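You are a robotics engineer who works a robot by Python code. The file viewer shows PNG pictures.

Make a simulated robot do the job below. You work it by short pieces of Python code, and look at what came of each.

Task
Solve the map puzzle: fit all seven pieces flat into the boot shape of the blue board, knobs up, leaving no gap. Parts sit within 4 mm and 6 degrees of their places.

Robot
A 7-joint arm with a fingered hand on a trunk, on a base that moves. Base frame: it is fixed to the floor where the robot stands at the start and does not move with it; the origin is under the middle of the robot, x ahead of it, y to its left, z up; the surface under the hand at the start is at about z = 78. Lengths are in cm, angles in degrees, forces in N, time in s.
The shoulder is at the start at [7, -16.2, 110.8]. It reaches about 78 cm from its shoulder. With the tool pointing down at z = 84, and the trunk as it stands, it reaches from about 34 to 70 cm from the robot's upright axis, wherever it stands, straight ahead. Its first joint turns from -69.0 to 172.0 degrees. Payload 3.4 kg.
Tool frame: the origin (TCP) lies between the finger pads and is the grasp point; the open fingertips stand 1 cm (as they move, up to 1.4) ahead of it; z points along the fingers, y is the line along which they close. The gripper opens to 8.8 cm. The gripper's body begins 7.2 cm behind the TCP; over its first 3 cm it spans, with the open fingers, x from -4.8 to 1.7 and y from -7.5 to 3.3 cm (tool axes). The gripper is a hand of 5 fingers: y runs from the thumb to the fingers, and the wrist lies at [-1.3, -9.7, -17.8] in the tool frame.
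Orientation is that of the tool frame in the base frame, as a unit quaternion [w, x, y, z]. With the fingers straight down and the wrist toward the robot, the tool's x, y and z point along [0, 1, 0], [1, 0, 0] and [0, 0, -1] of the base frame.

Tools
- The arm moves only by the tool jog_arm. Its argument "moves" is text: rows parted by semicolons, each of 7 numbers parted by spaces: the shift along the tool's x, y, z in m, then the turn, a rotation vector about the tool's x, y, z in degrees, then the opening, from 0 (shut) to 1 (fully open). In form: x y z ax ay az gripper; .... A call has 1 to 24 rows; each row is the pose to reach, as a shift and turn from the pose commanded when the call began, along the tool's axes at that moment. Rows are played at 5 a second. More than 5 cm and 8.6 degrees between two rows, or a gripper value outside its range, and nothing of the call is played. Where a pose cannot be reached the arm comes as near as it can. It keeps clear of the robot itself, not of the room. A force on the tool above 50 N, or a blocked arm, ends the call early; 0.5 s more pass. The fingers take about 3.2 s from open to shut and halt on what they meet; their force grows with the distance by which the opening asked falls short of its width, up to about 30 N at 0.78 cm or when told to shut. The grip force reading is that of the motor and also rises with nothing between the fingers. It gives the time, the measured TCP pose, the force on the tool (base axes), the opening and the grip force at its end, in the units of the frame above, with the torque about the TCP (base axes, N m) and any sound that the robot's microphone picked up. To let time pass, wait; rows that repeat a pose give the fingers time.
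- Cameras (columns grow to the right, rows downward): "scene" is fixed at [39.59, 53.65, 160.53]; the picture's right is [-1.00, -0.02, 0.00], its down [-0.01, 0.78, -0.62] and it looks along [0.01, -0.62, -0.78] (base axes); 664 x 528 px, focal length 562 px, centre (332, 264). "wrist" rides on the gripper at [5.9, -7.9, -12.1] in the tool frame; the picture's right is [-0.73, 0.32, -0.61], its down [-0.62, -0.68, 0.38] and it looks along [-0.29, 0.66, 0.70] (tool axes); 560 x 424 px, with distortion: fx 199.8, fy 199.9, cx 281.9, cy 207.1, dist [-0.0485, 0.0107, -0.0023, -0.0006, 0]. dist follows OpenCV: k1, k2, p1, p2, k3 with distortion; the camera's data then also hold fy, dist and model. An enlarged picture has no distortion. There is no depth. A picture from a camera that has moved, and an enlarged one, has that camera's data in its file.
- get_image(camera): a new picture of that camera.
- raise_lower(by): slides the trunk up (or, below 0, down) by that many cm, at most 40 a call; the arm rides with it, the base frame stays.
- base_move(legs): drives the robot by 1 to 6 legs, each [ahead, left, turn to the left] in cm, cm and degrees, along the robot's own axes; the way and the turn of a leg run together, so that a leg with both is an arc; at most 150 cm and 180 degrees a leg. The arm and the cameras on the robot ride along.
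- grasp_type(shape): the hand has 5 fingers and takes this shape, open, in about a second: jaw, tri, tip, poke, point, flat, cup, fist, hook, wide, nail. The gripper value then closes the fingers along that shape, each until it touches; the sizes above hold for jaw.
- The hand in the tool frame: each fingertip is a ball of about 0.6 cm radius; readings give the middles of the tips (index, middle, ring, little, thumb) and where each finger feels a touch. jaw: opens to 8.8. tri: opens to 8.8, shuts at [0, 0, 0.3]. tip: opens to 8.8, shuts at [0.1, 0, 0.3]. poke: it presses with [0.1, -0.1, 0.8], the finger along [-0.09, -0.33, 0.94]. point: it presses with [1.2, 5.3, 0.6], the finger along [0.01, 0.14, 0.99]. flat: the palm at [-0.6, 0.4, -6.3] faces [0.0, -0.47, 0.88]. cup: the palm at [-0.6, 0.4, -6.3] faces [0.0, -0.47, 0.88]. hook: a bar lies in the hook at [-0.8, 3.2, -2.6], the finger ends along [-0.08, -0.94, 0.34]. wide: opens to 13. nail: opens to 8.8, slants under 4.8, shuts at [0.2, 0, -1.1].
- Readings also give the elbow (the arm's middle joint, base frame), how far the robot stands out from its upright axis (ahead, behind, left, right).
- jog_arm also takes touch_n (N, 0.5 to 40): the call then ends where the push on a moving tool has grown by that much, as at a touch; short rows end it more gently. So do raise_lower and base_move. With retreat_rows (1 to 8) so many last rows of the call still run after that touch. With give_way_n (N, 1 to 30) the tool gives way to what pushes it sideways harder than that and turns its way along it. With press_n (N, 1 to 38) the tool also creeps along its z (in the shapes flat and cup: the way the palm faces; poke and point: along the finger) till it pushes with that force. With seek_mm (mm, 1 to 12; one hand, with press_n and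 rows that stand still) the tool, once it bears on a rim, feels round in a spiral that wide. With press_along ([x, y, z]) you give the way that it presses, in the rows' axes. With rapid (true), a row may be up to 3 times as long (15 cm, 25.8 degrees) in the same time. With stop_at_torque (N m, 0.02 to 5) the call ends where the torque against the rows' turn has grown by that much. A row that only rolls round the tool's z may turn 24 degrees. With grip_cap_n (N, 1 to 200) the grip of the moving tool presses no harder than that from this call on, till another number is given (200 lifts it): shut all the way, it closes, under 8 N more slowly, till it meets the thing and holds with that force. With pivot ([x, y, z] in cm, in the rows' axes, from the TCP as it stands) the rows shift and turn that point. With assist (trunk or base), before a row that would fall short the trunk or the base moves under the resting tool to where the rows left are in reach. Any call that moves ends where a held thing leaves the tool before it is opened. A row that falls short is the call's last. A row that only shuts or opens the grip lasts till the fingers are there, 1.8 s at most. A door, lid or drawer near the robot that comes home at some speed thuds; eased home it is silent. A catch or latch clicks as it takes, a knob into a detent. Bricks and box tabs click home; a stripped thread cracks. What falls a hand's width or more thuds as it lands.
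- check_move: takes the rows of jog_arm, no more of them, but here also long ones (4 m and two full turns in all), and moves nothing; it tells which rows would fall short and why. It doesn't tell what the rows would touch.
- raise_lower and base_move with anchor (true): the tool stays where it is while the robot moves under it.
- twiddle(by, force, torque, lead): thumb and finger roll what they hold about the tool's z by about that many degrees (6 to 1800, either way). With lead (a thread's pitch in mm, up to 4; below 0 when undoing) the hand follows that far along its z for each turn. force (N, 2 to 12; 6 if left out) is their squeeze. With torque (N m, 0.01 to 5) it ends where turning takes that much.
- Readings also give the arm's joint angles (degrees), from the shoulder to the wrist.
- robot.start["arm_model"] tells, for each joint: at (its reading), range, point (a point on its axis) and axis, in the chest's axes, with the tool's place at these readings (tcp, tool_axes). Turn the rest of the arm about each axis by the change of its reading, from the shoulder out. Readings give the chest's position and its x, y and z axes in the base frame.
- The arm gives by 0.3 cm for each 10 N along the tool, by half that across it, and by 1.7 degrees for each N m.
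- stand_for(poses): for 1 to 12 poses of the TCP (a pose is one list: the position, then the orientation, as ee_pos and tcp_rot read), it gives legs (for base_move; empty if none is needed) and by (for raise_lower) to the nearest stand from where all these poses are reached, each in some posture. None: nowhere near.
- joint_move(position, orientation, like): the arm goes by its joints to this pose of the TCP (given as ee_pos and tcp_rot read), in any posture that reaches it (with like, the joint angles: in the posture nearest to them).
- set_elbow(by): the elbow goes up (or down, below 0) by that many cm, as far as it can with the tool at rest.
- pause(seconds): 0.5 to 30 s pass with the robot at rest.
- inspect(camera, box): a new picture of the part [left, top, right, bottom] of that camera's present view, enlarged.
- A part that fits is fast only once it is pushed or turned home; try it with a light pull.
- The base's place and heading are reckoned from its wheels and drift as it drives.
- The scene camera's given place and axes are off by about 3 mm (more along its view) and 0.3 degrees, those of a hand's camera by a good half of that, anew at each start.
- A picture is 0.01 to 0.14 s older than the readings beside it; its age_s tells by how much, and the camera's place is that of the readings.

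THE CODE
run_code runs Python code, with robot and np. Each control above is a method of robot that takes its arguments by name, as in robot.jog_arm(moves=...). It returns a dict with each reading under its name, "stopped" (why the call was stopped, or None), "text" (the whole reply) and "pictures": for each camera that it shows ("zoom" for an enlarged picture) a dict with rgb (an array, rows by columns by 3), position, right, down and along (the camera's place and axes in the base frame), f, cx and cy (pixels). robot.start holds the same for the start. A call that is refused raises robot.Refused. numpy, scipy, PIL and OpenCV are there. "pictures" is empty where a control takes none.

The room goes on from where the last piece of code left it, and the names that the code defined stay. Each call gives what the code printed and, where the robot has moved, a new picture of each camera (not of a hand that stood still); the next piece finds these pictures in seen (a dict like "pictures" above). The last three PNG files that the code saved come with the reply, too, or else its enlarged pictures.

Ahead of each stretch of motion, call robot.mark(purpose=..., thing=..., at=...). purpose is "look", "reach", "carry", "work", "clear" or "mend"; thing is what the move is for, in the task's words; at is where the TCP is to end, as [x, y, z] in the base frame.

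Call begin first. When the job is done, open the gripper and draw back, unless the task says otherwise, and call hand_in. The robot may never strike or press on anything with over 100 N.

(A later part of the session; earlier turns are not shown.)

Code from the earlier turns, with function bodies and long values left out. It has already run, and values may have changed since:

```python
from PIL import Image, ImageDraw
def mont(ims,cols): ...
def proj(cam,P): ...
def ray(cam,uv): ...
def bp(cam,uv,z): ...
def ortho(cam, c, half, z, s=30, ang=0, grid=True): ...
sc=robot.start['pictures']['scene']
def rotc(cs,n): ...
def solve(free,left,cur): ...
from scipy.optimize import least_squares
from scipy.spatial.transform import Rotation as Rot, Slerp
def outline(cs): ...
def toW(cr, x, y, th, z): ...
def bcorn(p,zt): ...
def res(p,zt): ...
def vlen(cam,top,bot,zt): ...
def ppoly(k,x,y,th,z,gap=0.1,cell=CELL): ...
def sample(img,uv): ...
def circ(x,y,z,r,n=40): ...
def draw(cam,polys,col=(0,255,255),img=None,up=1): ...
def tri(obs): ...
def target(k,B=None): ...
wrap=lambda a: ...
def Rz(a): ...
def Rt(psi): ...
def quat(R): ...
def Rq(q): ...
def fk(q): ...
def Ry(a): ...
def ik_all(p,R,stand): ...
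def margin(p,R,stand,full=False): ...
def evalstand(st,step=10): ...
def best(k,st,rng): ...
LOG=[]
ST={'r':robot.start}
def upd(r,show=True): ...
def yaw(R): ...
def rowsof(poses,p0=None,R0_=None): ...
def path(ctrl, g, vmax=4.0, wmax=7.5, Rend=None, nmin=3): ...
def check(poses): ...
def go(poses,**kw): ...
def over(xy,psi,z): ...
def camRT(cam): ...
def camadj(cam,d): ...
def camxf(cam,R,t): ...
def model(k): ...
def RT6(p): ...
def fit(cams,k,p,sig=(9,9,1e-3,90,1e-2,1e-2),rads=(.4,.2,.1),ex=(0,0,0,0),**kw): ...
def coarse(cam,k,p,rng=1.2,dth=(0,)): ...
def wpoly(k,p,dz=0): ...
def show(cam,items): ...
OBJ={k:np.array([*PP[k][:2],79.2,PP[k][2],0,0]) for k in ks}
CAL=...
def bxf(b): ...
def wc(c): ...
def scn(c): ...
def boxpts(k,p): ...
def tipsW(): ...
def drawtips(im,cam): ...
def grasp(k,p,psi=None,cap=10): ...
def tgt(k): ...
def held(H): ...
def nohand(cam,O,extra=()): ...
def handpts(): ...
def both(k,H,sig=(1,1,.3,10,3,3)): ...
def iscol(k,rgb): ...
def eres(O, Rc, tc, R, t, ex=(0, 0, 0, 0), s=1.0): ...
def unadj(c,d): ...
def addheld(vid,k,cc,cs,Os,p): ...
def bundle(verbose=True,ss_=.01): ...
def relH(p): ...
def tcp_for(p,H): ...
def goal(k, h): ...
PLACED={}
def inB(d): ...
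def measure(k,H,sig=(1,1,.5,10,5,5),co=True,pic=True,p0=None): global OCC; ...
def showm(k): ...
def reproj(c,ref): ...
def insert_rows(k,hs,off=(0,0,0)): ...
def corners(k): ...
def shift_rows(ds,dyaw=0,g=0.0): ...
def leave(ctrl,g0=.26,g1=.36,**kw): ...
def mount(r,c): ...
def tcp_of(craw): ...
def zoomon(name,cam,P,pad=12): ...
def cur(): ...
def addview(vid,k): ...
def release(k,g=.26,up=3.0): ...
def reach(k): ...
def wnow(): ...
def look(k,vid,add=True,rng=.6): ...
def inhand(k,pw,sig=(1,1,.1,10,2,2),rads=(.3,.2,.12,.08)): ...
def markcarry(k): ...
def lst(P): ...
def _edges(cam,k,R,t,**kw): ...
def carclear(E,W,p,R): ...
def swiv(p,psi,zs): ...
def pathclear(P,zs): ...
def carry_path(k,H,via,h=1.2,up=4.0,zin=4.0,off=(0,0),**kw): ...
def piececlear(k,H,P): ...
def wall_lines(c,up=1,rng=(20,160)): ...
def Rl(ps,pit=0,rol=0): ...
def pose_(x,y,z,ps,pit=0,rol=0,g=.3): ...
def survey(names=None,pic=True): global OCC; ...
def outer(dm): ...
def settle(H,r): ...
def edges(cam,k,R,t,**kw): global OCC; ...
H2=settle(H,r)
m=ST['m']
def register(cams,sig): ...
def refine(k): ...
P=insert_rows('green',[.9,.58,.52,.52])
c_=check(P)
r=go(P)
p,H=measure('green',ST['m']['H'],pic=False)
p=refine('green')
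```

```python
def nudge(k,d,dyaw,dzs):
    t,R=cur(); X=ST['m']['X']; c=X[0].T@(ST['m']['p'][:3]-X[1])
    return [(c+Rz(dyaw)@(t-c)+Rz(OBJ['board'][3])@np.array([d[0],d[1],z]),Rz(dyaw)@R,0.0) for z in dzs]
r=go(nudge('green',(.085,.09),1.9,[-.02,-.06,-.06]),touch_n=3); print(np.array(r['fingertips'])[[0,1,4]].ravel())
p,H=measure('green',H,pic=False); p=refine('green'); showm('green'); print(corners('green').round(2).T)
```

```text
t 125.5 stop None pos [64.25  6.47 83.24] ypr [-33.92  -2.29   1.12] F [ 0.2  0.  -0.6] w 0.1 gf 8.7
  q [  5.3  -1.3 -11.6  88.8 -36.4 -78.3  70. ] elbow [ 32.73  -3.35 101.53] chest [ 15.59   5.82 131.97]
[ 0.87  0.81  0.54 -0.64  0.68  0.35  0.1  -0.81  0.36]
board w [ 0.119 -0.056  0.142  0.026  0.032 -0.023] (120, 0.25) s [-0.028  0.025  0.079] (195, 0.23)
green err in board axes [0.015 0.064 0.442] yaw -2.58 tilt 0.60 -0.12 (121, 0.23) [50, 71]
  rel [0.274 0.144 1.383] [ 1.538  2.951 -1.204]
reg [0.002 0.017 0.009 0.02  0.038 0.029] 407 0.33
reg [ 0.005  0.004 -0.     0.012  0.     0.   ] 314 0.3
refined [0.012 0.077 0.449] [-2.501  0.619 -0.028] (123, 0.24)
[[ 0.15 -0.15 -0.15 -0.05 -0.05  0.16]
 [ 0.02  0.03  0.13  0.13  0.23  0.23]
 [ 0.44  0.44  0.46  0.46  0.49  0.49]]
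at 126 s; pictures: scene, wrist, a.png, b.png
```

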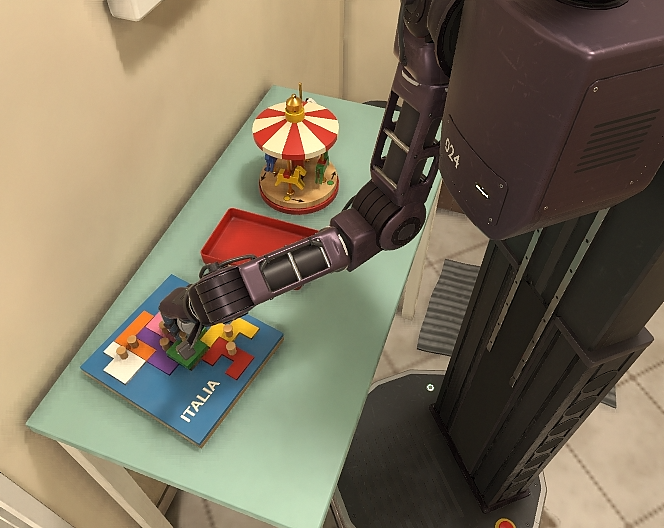

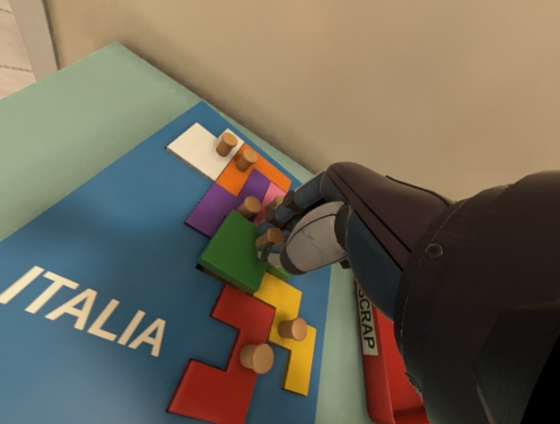

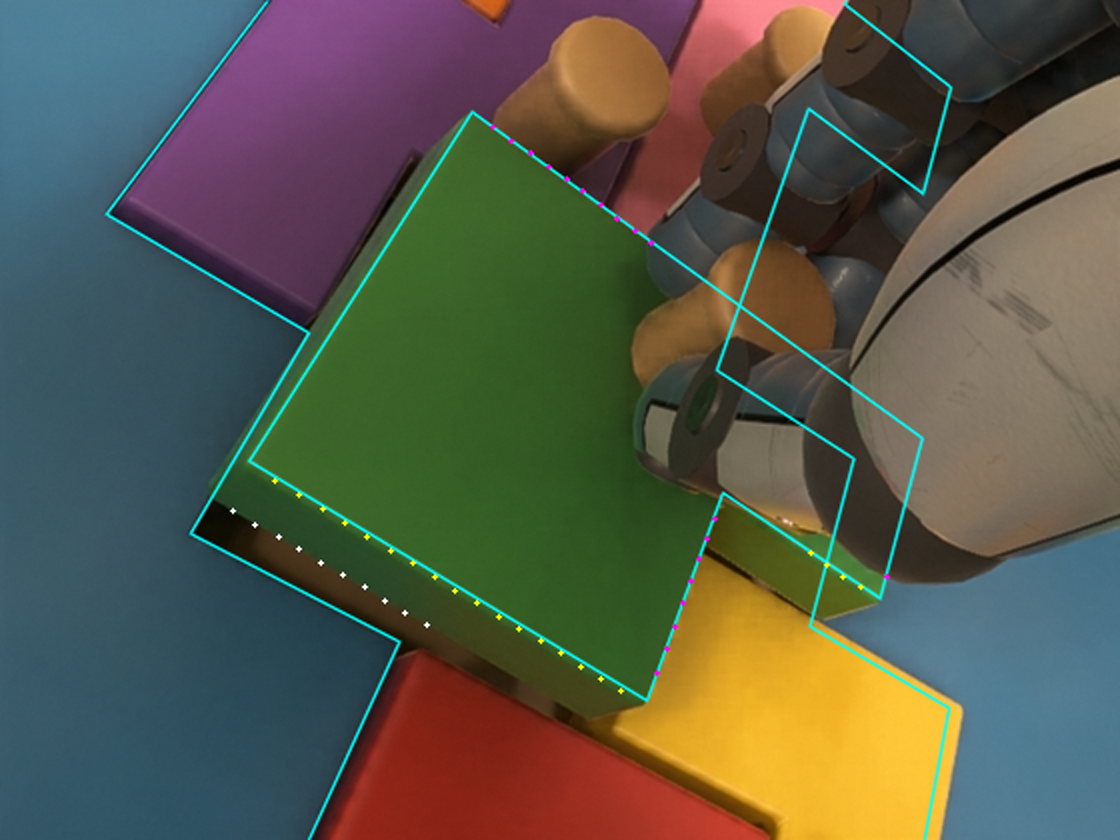

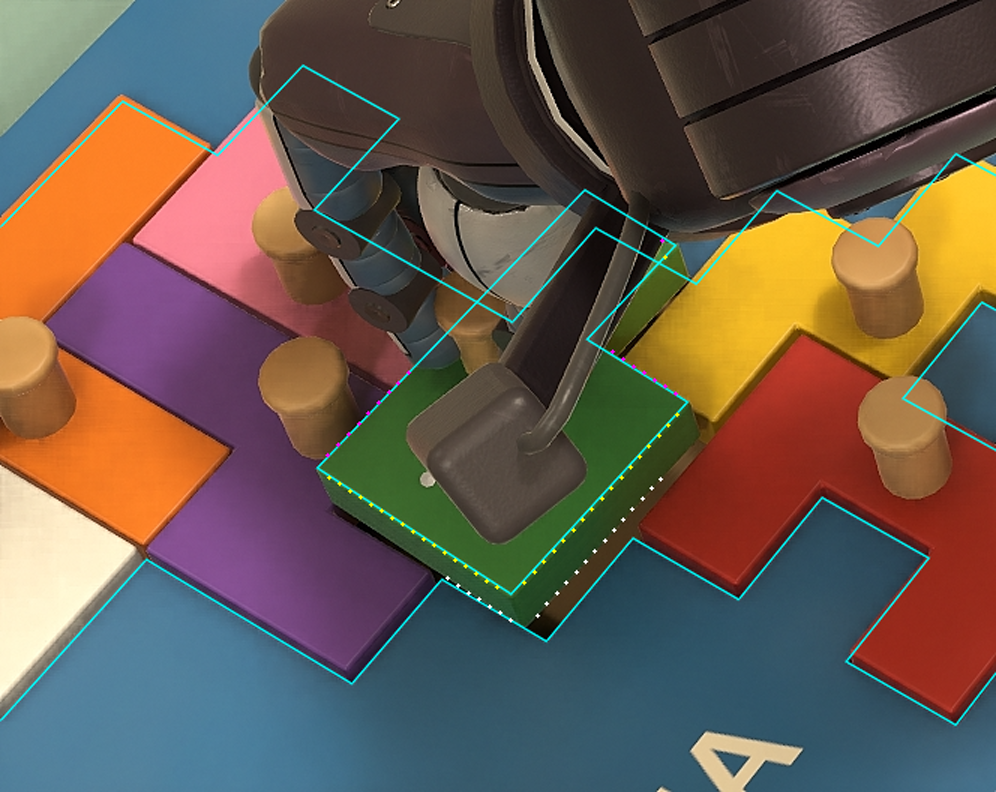

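```python
r=go(nudge('green',(-.01,-.05),2.6,[0,0,0,0]),touch_n=3); print(np.array(r['fingertips'])[[0,1,4]].ravel(),r.get('touch'),r.get('mean force'))
p,H=measure('green',H,pic=False); p=refine('green'); showm('green'); print(corners('green').round(2).T)
```

```text
t 126.5 stop None pos [64.13  6.36 83.25] ypr [-31.56  -2.16   1.29] F [-0.8  0.3  0.3] w 0.1 gf 9.0
  q [  4.6  -0.3 -12.   89.9 -34.9 -77.3  68. ] elbow [ 32.55  -4.02 101.27] chest [ 15.59   5.81 131.97]
[ 0.87  0.81  0.54 -0.64  0.68  0.35  0.1  -0.81  0.36] [[0.56, 0.63, 0.41], [-0.34, 0.39, 0.46], None, None, [0.11, -0.5, 0.32]] [-0.03, 0.11, -0.41]
board w [ 0.13  -0.102  0.046 -0.079  0.011 -0.055] (118, 0.08) s [-0.029  0.026  0.082] (193, 0.16)
green err in board axes [ 0.022 -0.019  0.435] yaw -0.25 tilt 0.64 -0.10 (117, 0.21) [48, 69]
  rel [0.257 0.156 1.407] [ 1.196  2.879 -1.186]
reg [-0.012 -0.003 -0.005 -0.153  0.024  0.009] 436 0.32
reg [ 0.004  0.003 -0.     0.011  0.     0.   ] 320 0.28
refined [ 0.009 -0.014  0.449] [-0.382  0.754 -0.167] (117, 0.2)
[[ 0.02 -0.03 -0.03 -0.01 -0.01  0.02]
 [-0.02 -0.02 -0.01 -0.01  0.01  0.01]
 [ 0.42  0.44  0.47  0.47  0.5   0.49]]
at 127 s; pictures: scene, wrist, a.png, b.png
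```

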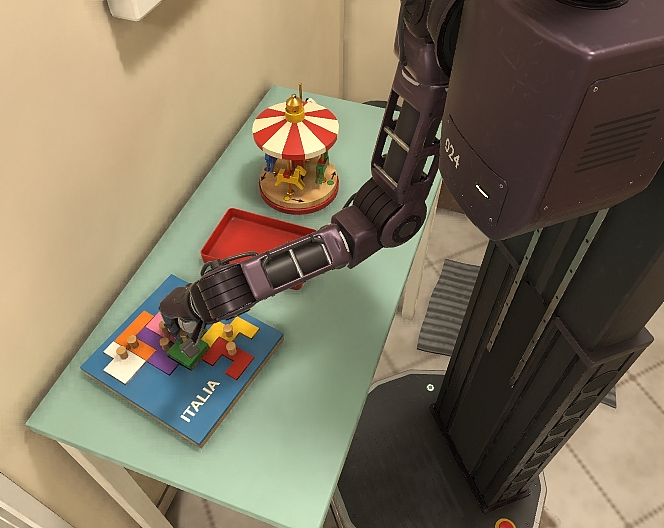

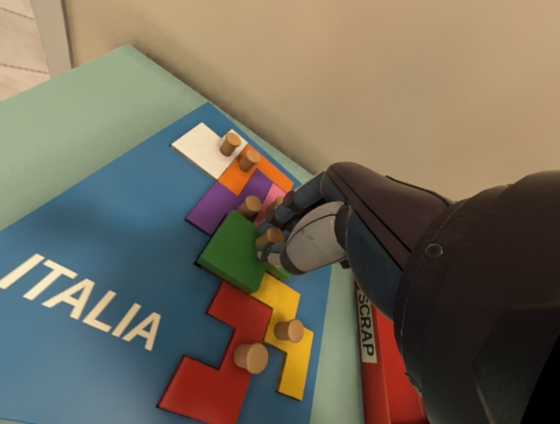

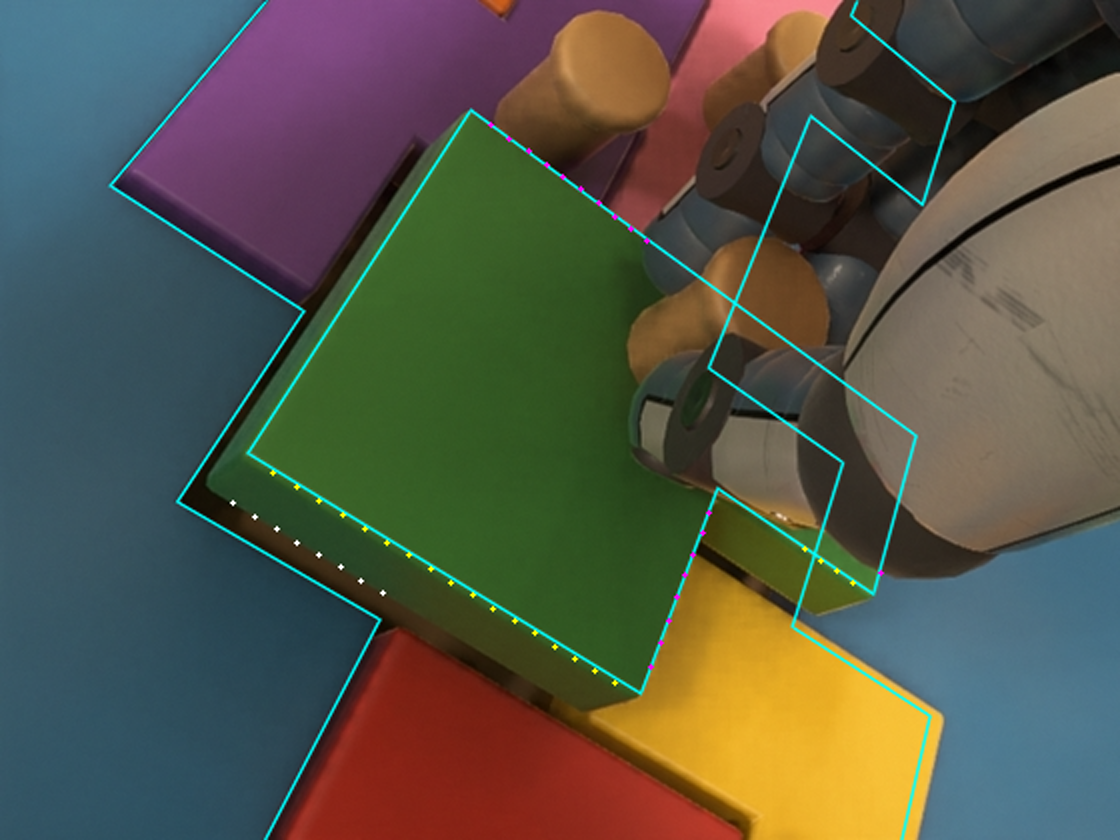

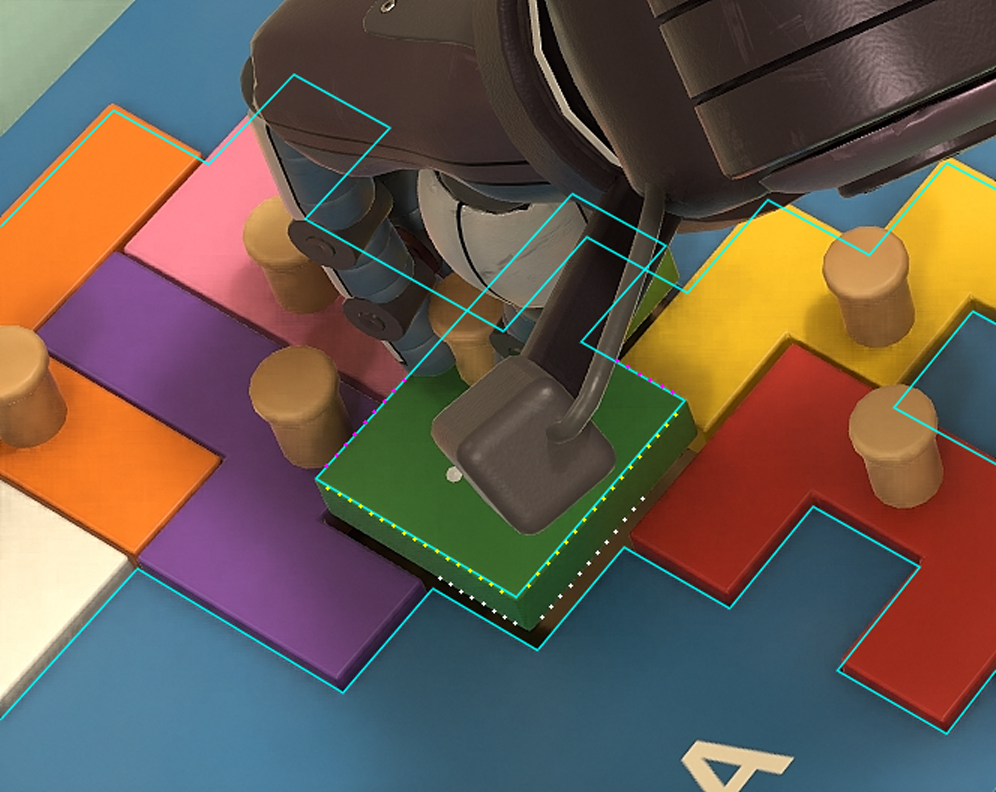

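```python
r=go(nudge('green',(0,.015),.35,[h-.45 for h in(.33,.2,.06,-.1,-.3,-.55,-.78,-.96)]),touch_n=5); print(np.array(r['fingertips'])[[0,1,4]].ravel(),r.get('touch'))
p,H=measure('green',H,pic=False); p=refine('green'); showm('green'); print(corners('green').round(2).T)
```

```text
t 128.7 stop stopped in row 8: the force on the tool changed by as much as was asked; the commanded pose now lies on the row's line, as far along as the tool got pos [64.06  6.49 82.27] ypr [-30.94  -2.51   0.95] F [ 1.   0.6 -0.5] w 0.1 gf 9.8
  q [  4.6  -0.4 -12.2  87.7 -35.5 -75.3  69. ] elbow [ 32.55  -4.02 101.27] chest [ 15.59   5.81 131.96]
[ 0.83  0.69  0.44 -0.82  0.64  0.25  0.   -0.85  0.29] [[0.59, 0.54, 0.44], [-0.41, 0.41, 0.57], None, None, [0.06, -0.49, 0.36]]
board w [ 0.105 -0.094  0.138  0.023 -0.028  0.012] (74, 0.09) s [-0.026  0.026  0.078] (147, 0.12)
green err in board axes [ 0.018 -0.028 -0.549] yaw 0.71 tilt 0.12 -0.60 (82, 0.25) [40, 42]
  rel [0.234 0.167 1.397] [ 1.653  2.698 -1.435]
reg [-0.004 -0.005 -0.007 -0.11   0.077  0.002] 367 0.39
reg [ 0.007  0.003 -0.     0.016  0.     0.   ] 278 0.33
refined [ 0.016 -0.03  -0.548] [ 0.6    0.167 -0.746] (80, 0.2)
[[-0.02  0.05  0.05  0.02  0.02 -0.02]
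 [-0.03 -0.03 -0.06 -0.06 -0.08 -0.08]
 [-0.6  -0.51 -0.5  -0.53 -0.52 -0.58]]
at 129 s; pictures: scene, wrist, a.png, b.png
```

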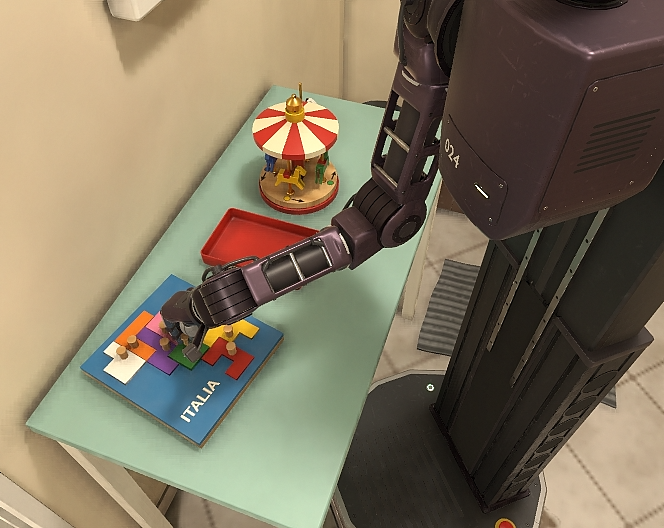

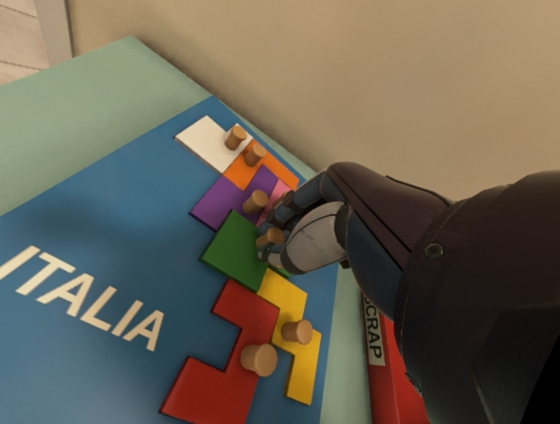

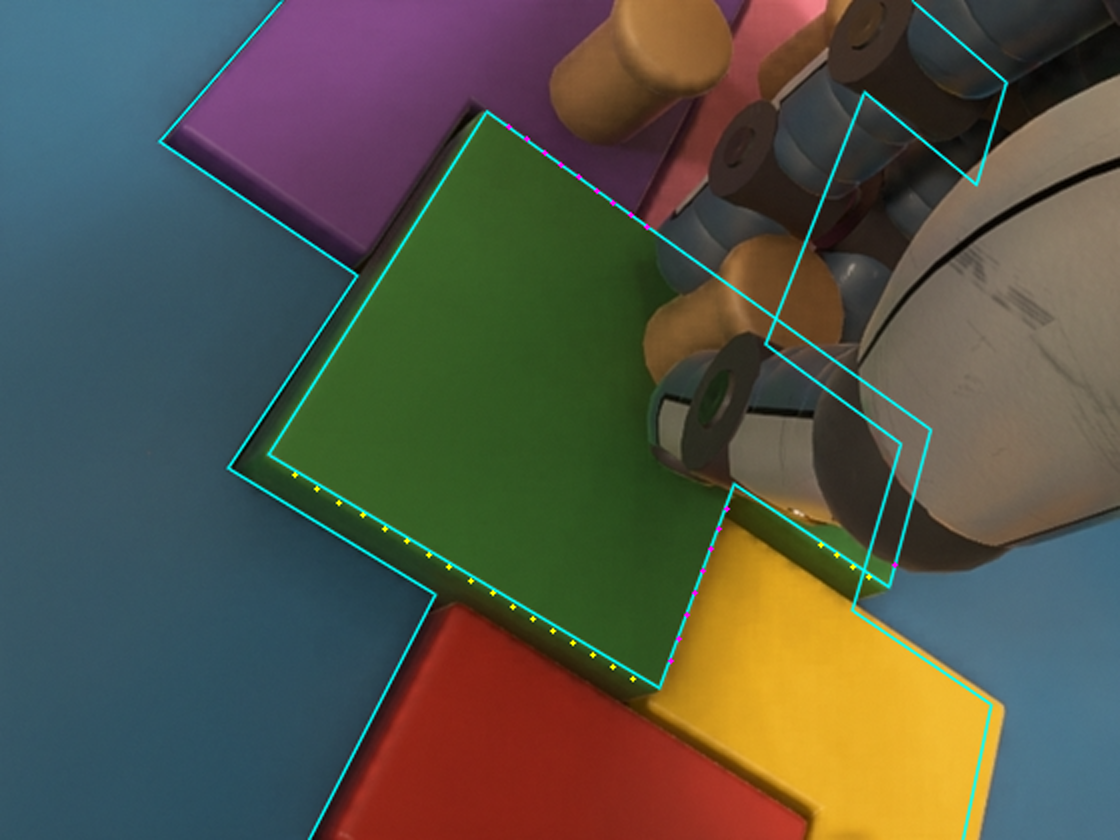

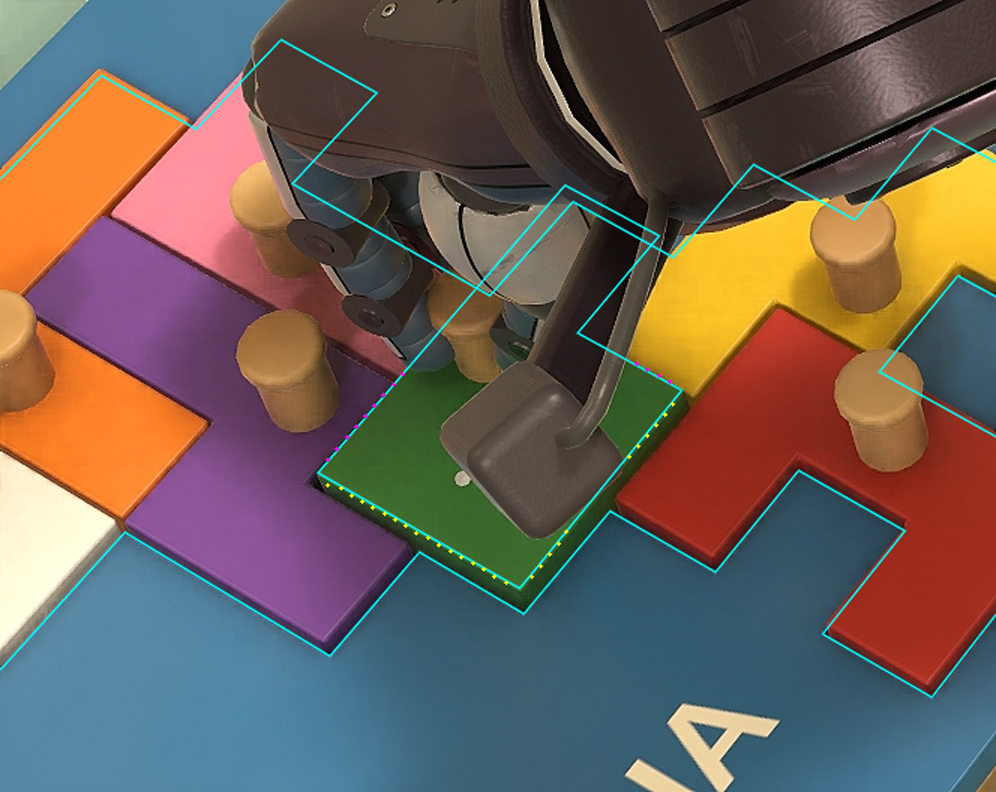

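```python
r=go(nudge('green',(0,.03),-.4,[-.14,-.28,-.39]),touch_n=6)
p,H=measure('green',H,pic=False); p=refine('green'); showm('green')
```

```text
t 129.7 stop None pos [64.15  6.5  81.86] ypr [-30.79  -2.61   0.89] F [-0.3  0.1 -0.6] w 0.1 gf 10.0
  q [  4.6  -0.3 -12.2  86.9 -35.6 -74.7  69.4] elbow [ 32.69  -4.08 101.27] chest [ 15.6    5.82 131.97]
board w [ 0.184  0.023  0.084  0.014  0.02  -0.01 ] (78, 0.11) s [-0.027  0.026  0.073] (151, 0.13)
green err in board axes [-0.004 -0.048 -0.783] yaw 0.32 tilt 0.38 -0.91 (79, 0.32) [39, 40]
  rel [0.245 0.134 1.33 ] [ 1.344  3.005 -1.698]
reg [-0.006  0.019  0.024  0.013  0.022  0.052] 384 0.4
reg [ 0.006  0.004 -0.     0.007  0.     0.   ] 284 0.33
refined [-0.015 -0.038 -0.762] [ 0.286  0.361 -0.957] (79, 0.32)
at 130 s; pictures: scene, wrist, a.png, b.png
```

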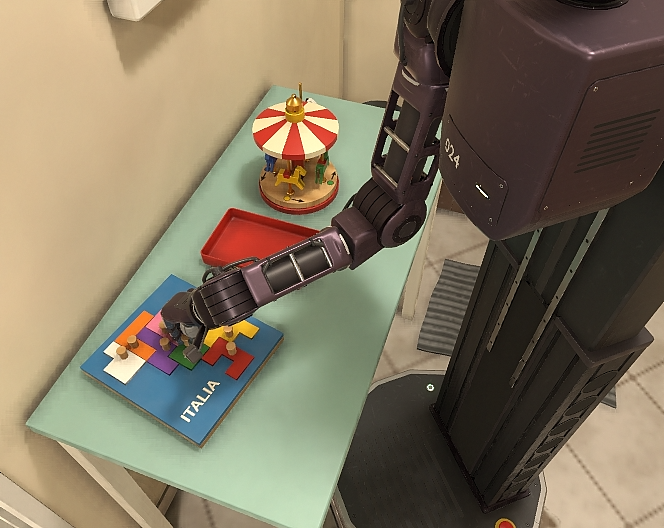

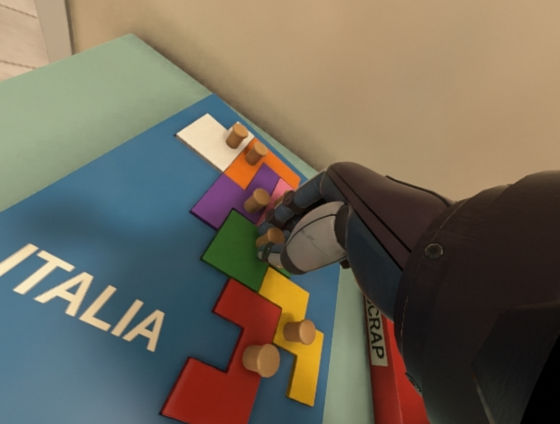

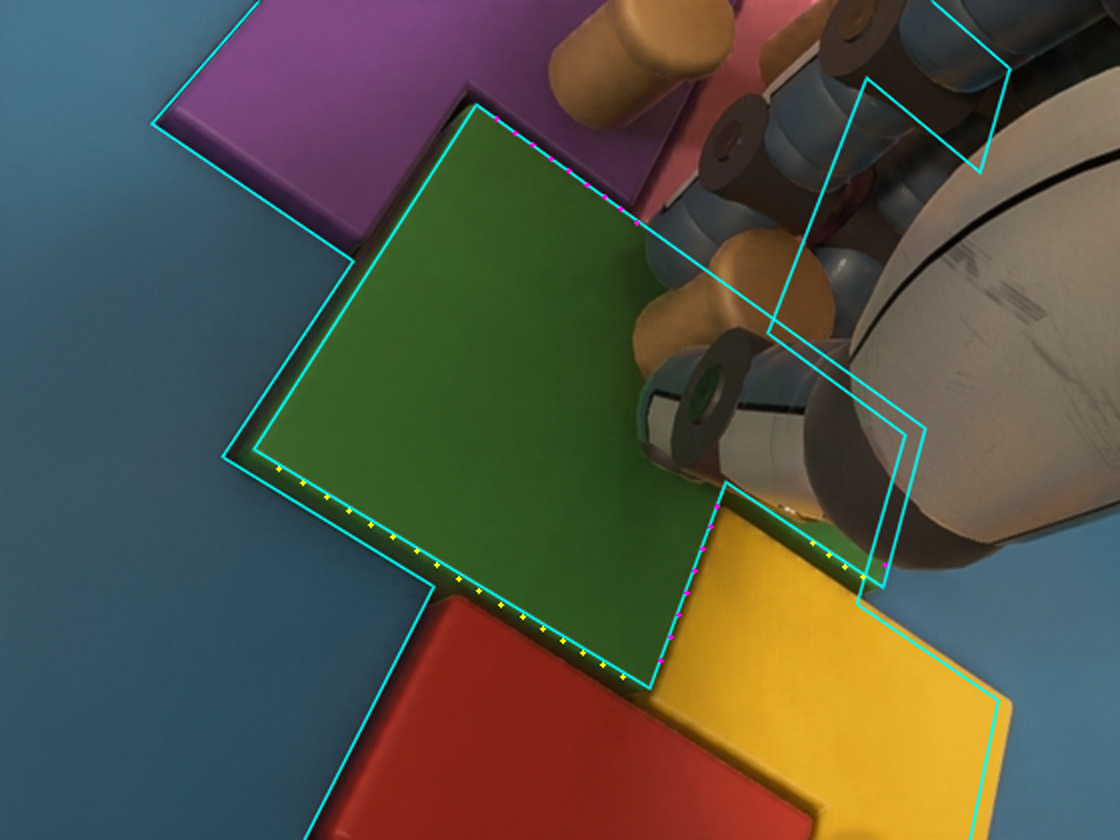

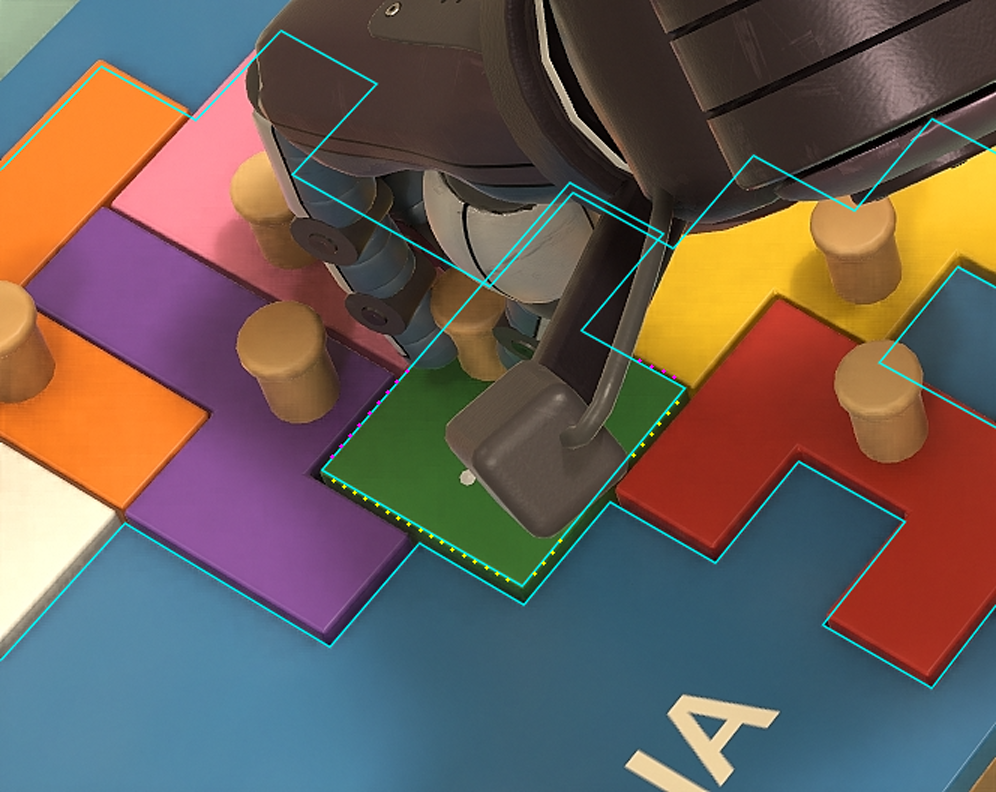

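```python
r=go(shift_rows([(0,0,-.09),(0,0,-.14)]),touch_n=5)
p,H=measure('green',H,pic=False)
t,R=cur(); END=(50,-1,96)
robot.mark(purpose='clear',thing='green piece',at=list(END))
r=go([(t,R,.25)])
r=upd(robot.raise_lower(by=8))
P=path([(58,3,94,-10),(*END,10)],1.0,vmax=3)
c_=check(P); assert 'every row' in c_['text']
r=go(P+[P[-1]])
PLACED['green']=goal('green',-.86)
survey()
```

```text
t 130.3 stop None pos [64.21  6.43 81.72] ypr [-30.94  -2.61   0.89] F [-0.9 -0.3  2.4] w 0.1 gf 9.7
  q [  4.8  -0.4 -12.2  86.6 -35.7 -74.5  69.5] elbow [ 32.69  -4.08 101.27] chest [ 15.45   5.76 131.85]
board w [ 0.053 -0.011  0.104 -0.018 -0.002  0.104] (82, 0.18) s [-0.028  0.027  0.077] (161, 0.13)
green err in board axes [ 0.012 -0.04  -0.853] yaw 0.48 tilt -0.10 -0.36 (79, 0.28) [39, 40]
  rel [0.248 0.127 1.316] [ 1.457  2.496 -1.097]
t 131.7 stop None pos [64.23  6.37 81.64] ypr [-31.45  -2.45   0.86] F [0.1 0.4 0. ] w 2.5 gf 0.0
  q [  4.8  -0.6 -12.1  86.3 -35.9 -74.6  70. ] elbow [ 32.67  -3.73 101.59] chest [ 15.58   5.73 131.96]
t 133.2 stop None pos [64.25  6.31 89.62] ypr [-31.46  -2.51   0.96] F [-0.3  0.4  1.3] w 2.46 gf 0.1
  q [  4.8  -0.5 -12.2  86.1 -35.9 -74.5  70.2] elbow [ 32.58  -3.73 109.46] chest [ 15.71   5.72 139.96]
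8 rows: every row is in reach
fingertips at the last pose, as now bent (base frame): [[51.5, 0.2, 95.7], [51.8, -1.4, 95.7], [49.8, -3.1, 100.7], [49.8, -4.1, 101.2], [48.2, -1.2, 95.8]]
t 136.0 stop None pos [49.98 -1.03 95.94] ypr [10.23  0.04  0.41] F [0.6 0.5 0.6] w 8.11 gf 0.0
  q [-28.3  27.3 -13.9 130.7  -7.8 -66.6  42.9] elbow [ 22.97 -23.48 114.24] chest [ 15.53   5.77 139.99]
board [-0.026  0.014  0.064] (165, 0.2)
yellow [-0.029 -0.047] yaw 0.05 (71, 0.12)
red [-0.045 -0.025] yaw -0.74 (88, 0.21)
orange [-0.004 -0.048] yaw -0.07 (73, 0.3)
pink [-0.04  -0.004] yaw 0.62 (98, 0.25)
white [ 0.054 -0.058] yaw -0.06 (74, 0.25)
purple [ 0.035 -0.01 ] yaw -0.49 (127, 0.42)
green [ 0.002 -0.001] yaw 0.35 (124, 0.25)
at 137 s; pictures: scene, wrist, b.png
```

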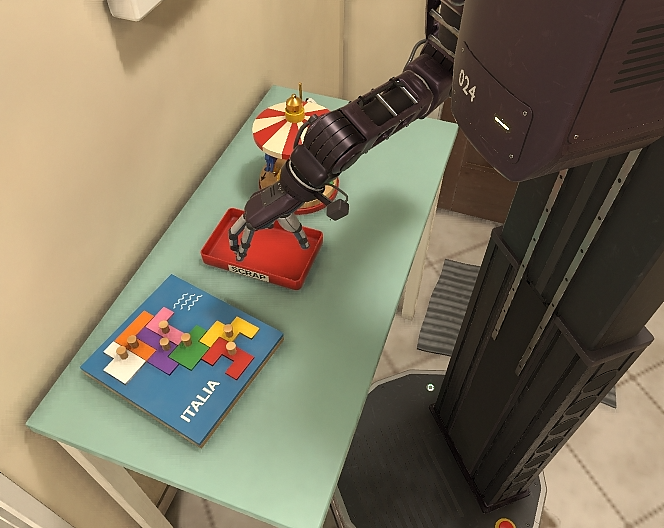

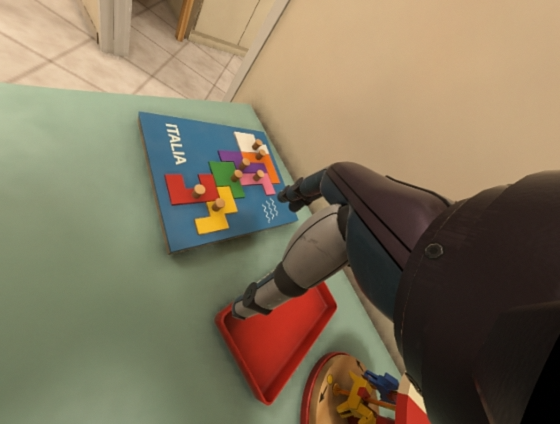

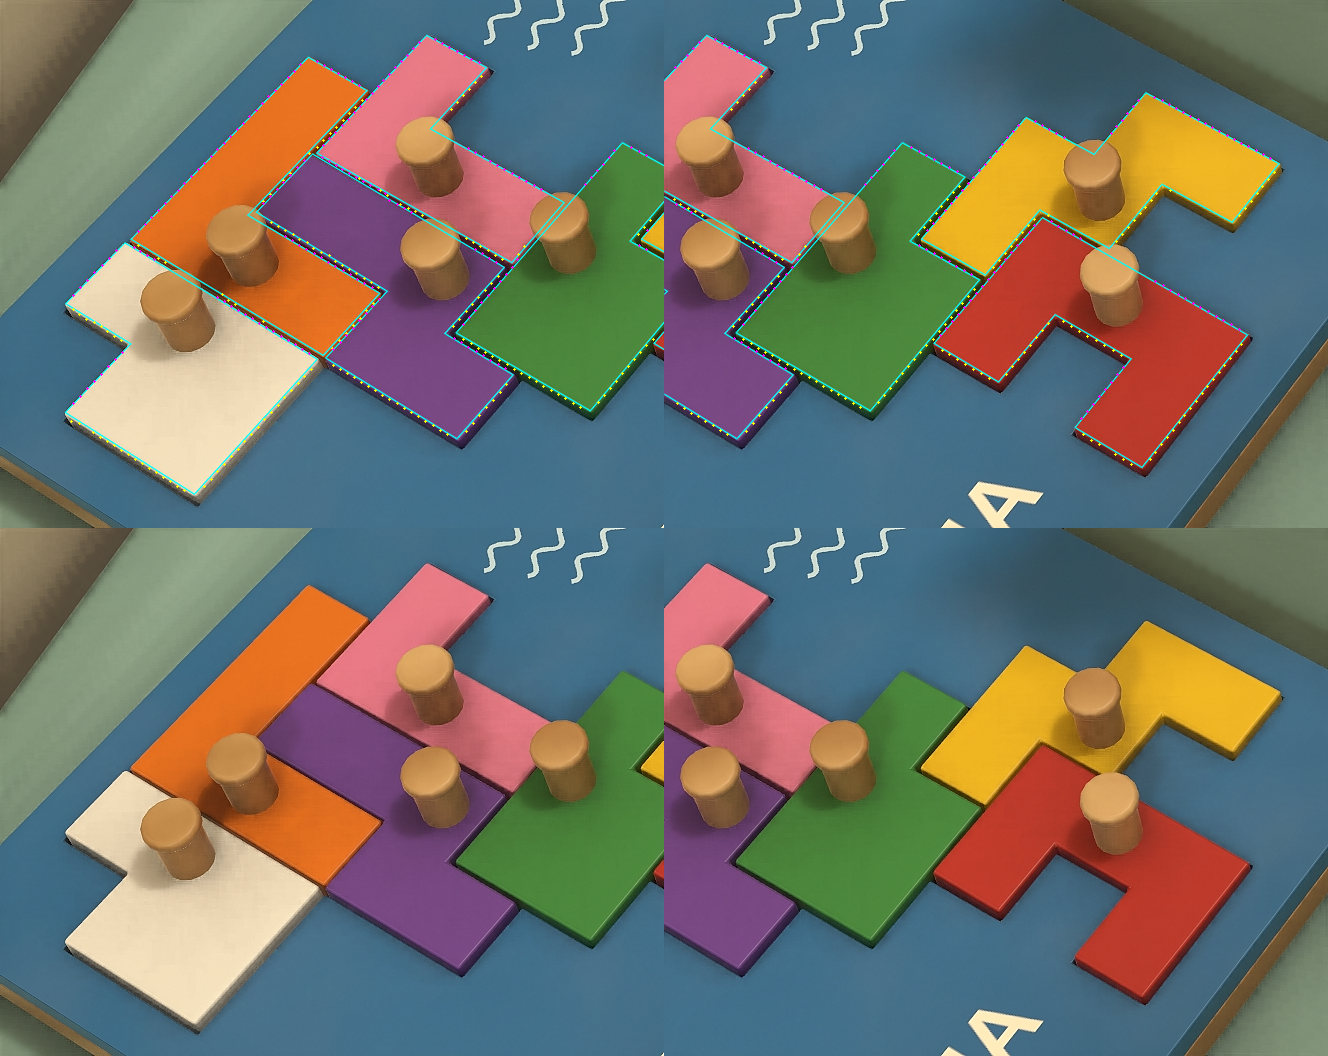

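```python
cw=wc(zoomon('wrist',wnow(),wpoly('board',OBJ['board']),pad=22))
OCC=list(PLACED.items())
Y=register([cw],(.3,.3,.2,.3,.1,.1)); cwb=camxf(cw,*Y)
cs=scn(zoomon('scene',scn(sc),wpoly('board',OBJ['board']),pad=12)); csb=camxf(cs,*register([cs],(.3,.3,.001,.2,.001,.001)))
for k in PLACED:
    g=goal(k,0); p_,Os,q=fit([cwb,csb],k,PLACED[k],sig=(1,1,.5,10,5,5),rads=(.12,.08),ex=CAL['ex'],bottom=False); print(k,inB(p_[:3]-g[:3]).round(2),(p_[3:]-g[3:]).round(1))
Image.fromarray(cw['rgb']).resize((1120,840)).save('a.png')
print([ (L['time'],{a:b for a,b in L.items() if 'sound' in a or 'heard' in a}) for L in LOG if any('sound' in a or 'heard' in a for a in L)], max(np.linalg.norm(L['contact_force']) for L in LOG))
```

```text
reg [-0.07   0.006 -0.015 -0.098  0.037 -0.016] 332 0.33
reg [ 0.028  0.006 -0.    -0.034  0.     0.   ] 589 0.25
yellow [-0.02 -0.05 -0.87] [ 0.1 -0.1  0.1]
red [-0.07 -0.01 -0.78] [-1.3  2.  -1. ]
orange [-0.02 -0.02 -0.79] [-0.   0.  -0.7]
pink [-0.02  0.   -0.88] [ 0.6 -0.2  0.3]
white [ 0.06 -0.06 -0.88] [0.  0.  0.3]
purple [ 0.02 -0.01 -0.83] [-0.6 -1.  -0.1]
green [-0.03 -0.01 -0.81] [ 0.6 -1.5  0.9]
[] 5.61159513863928
at 141 s; pictures: a.png
```

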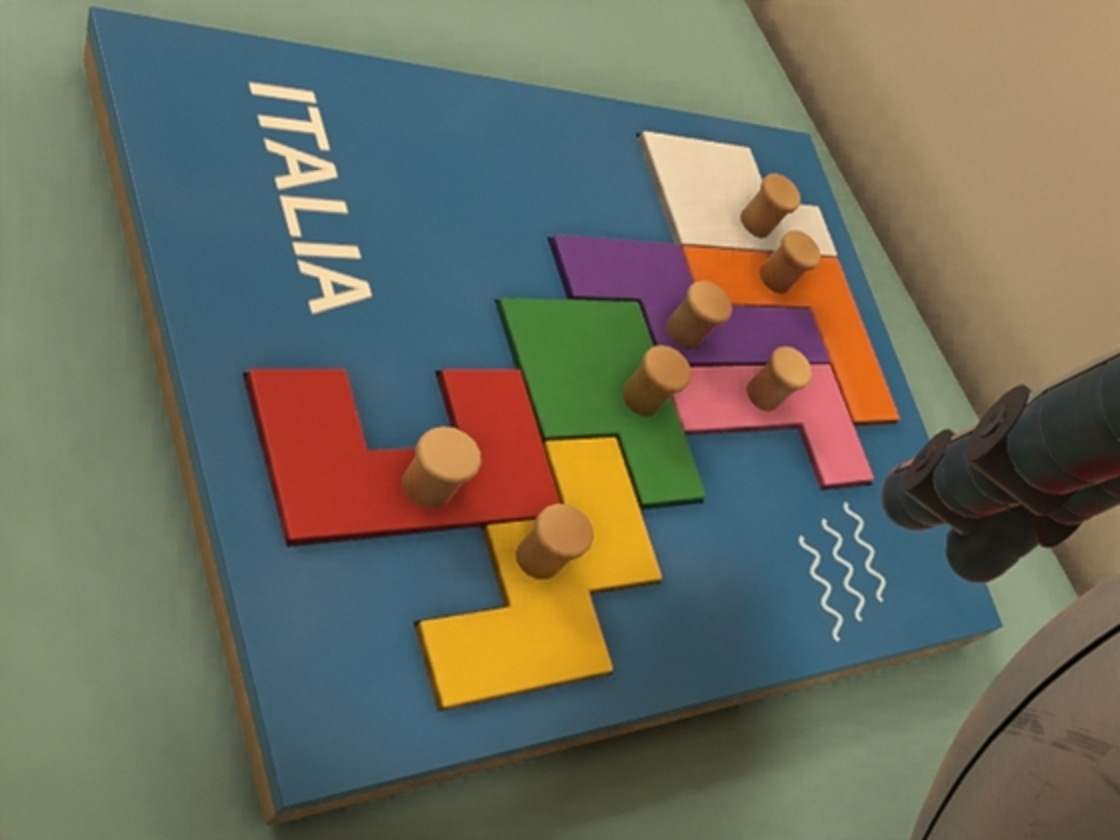

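Request:
hand_in()

```text
Handed in.
```

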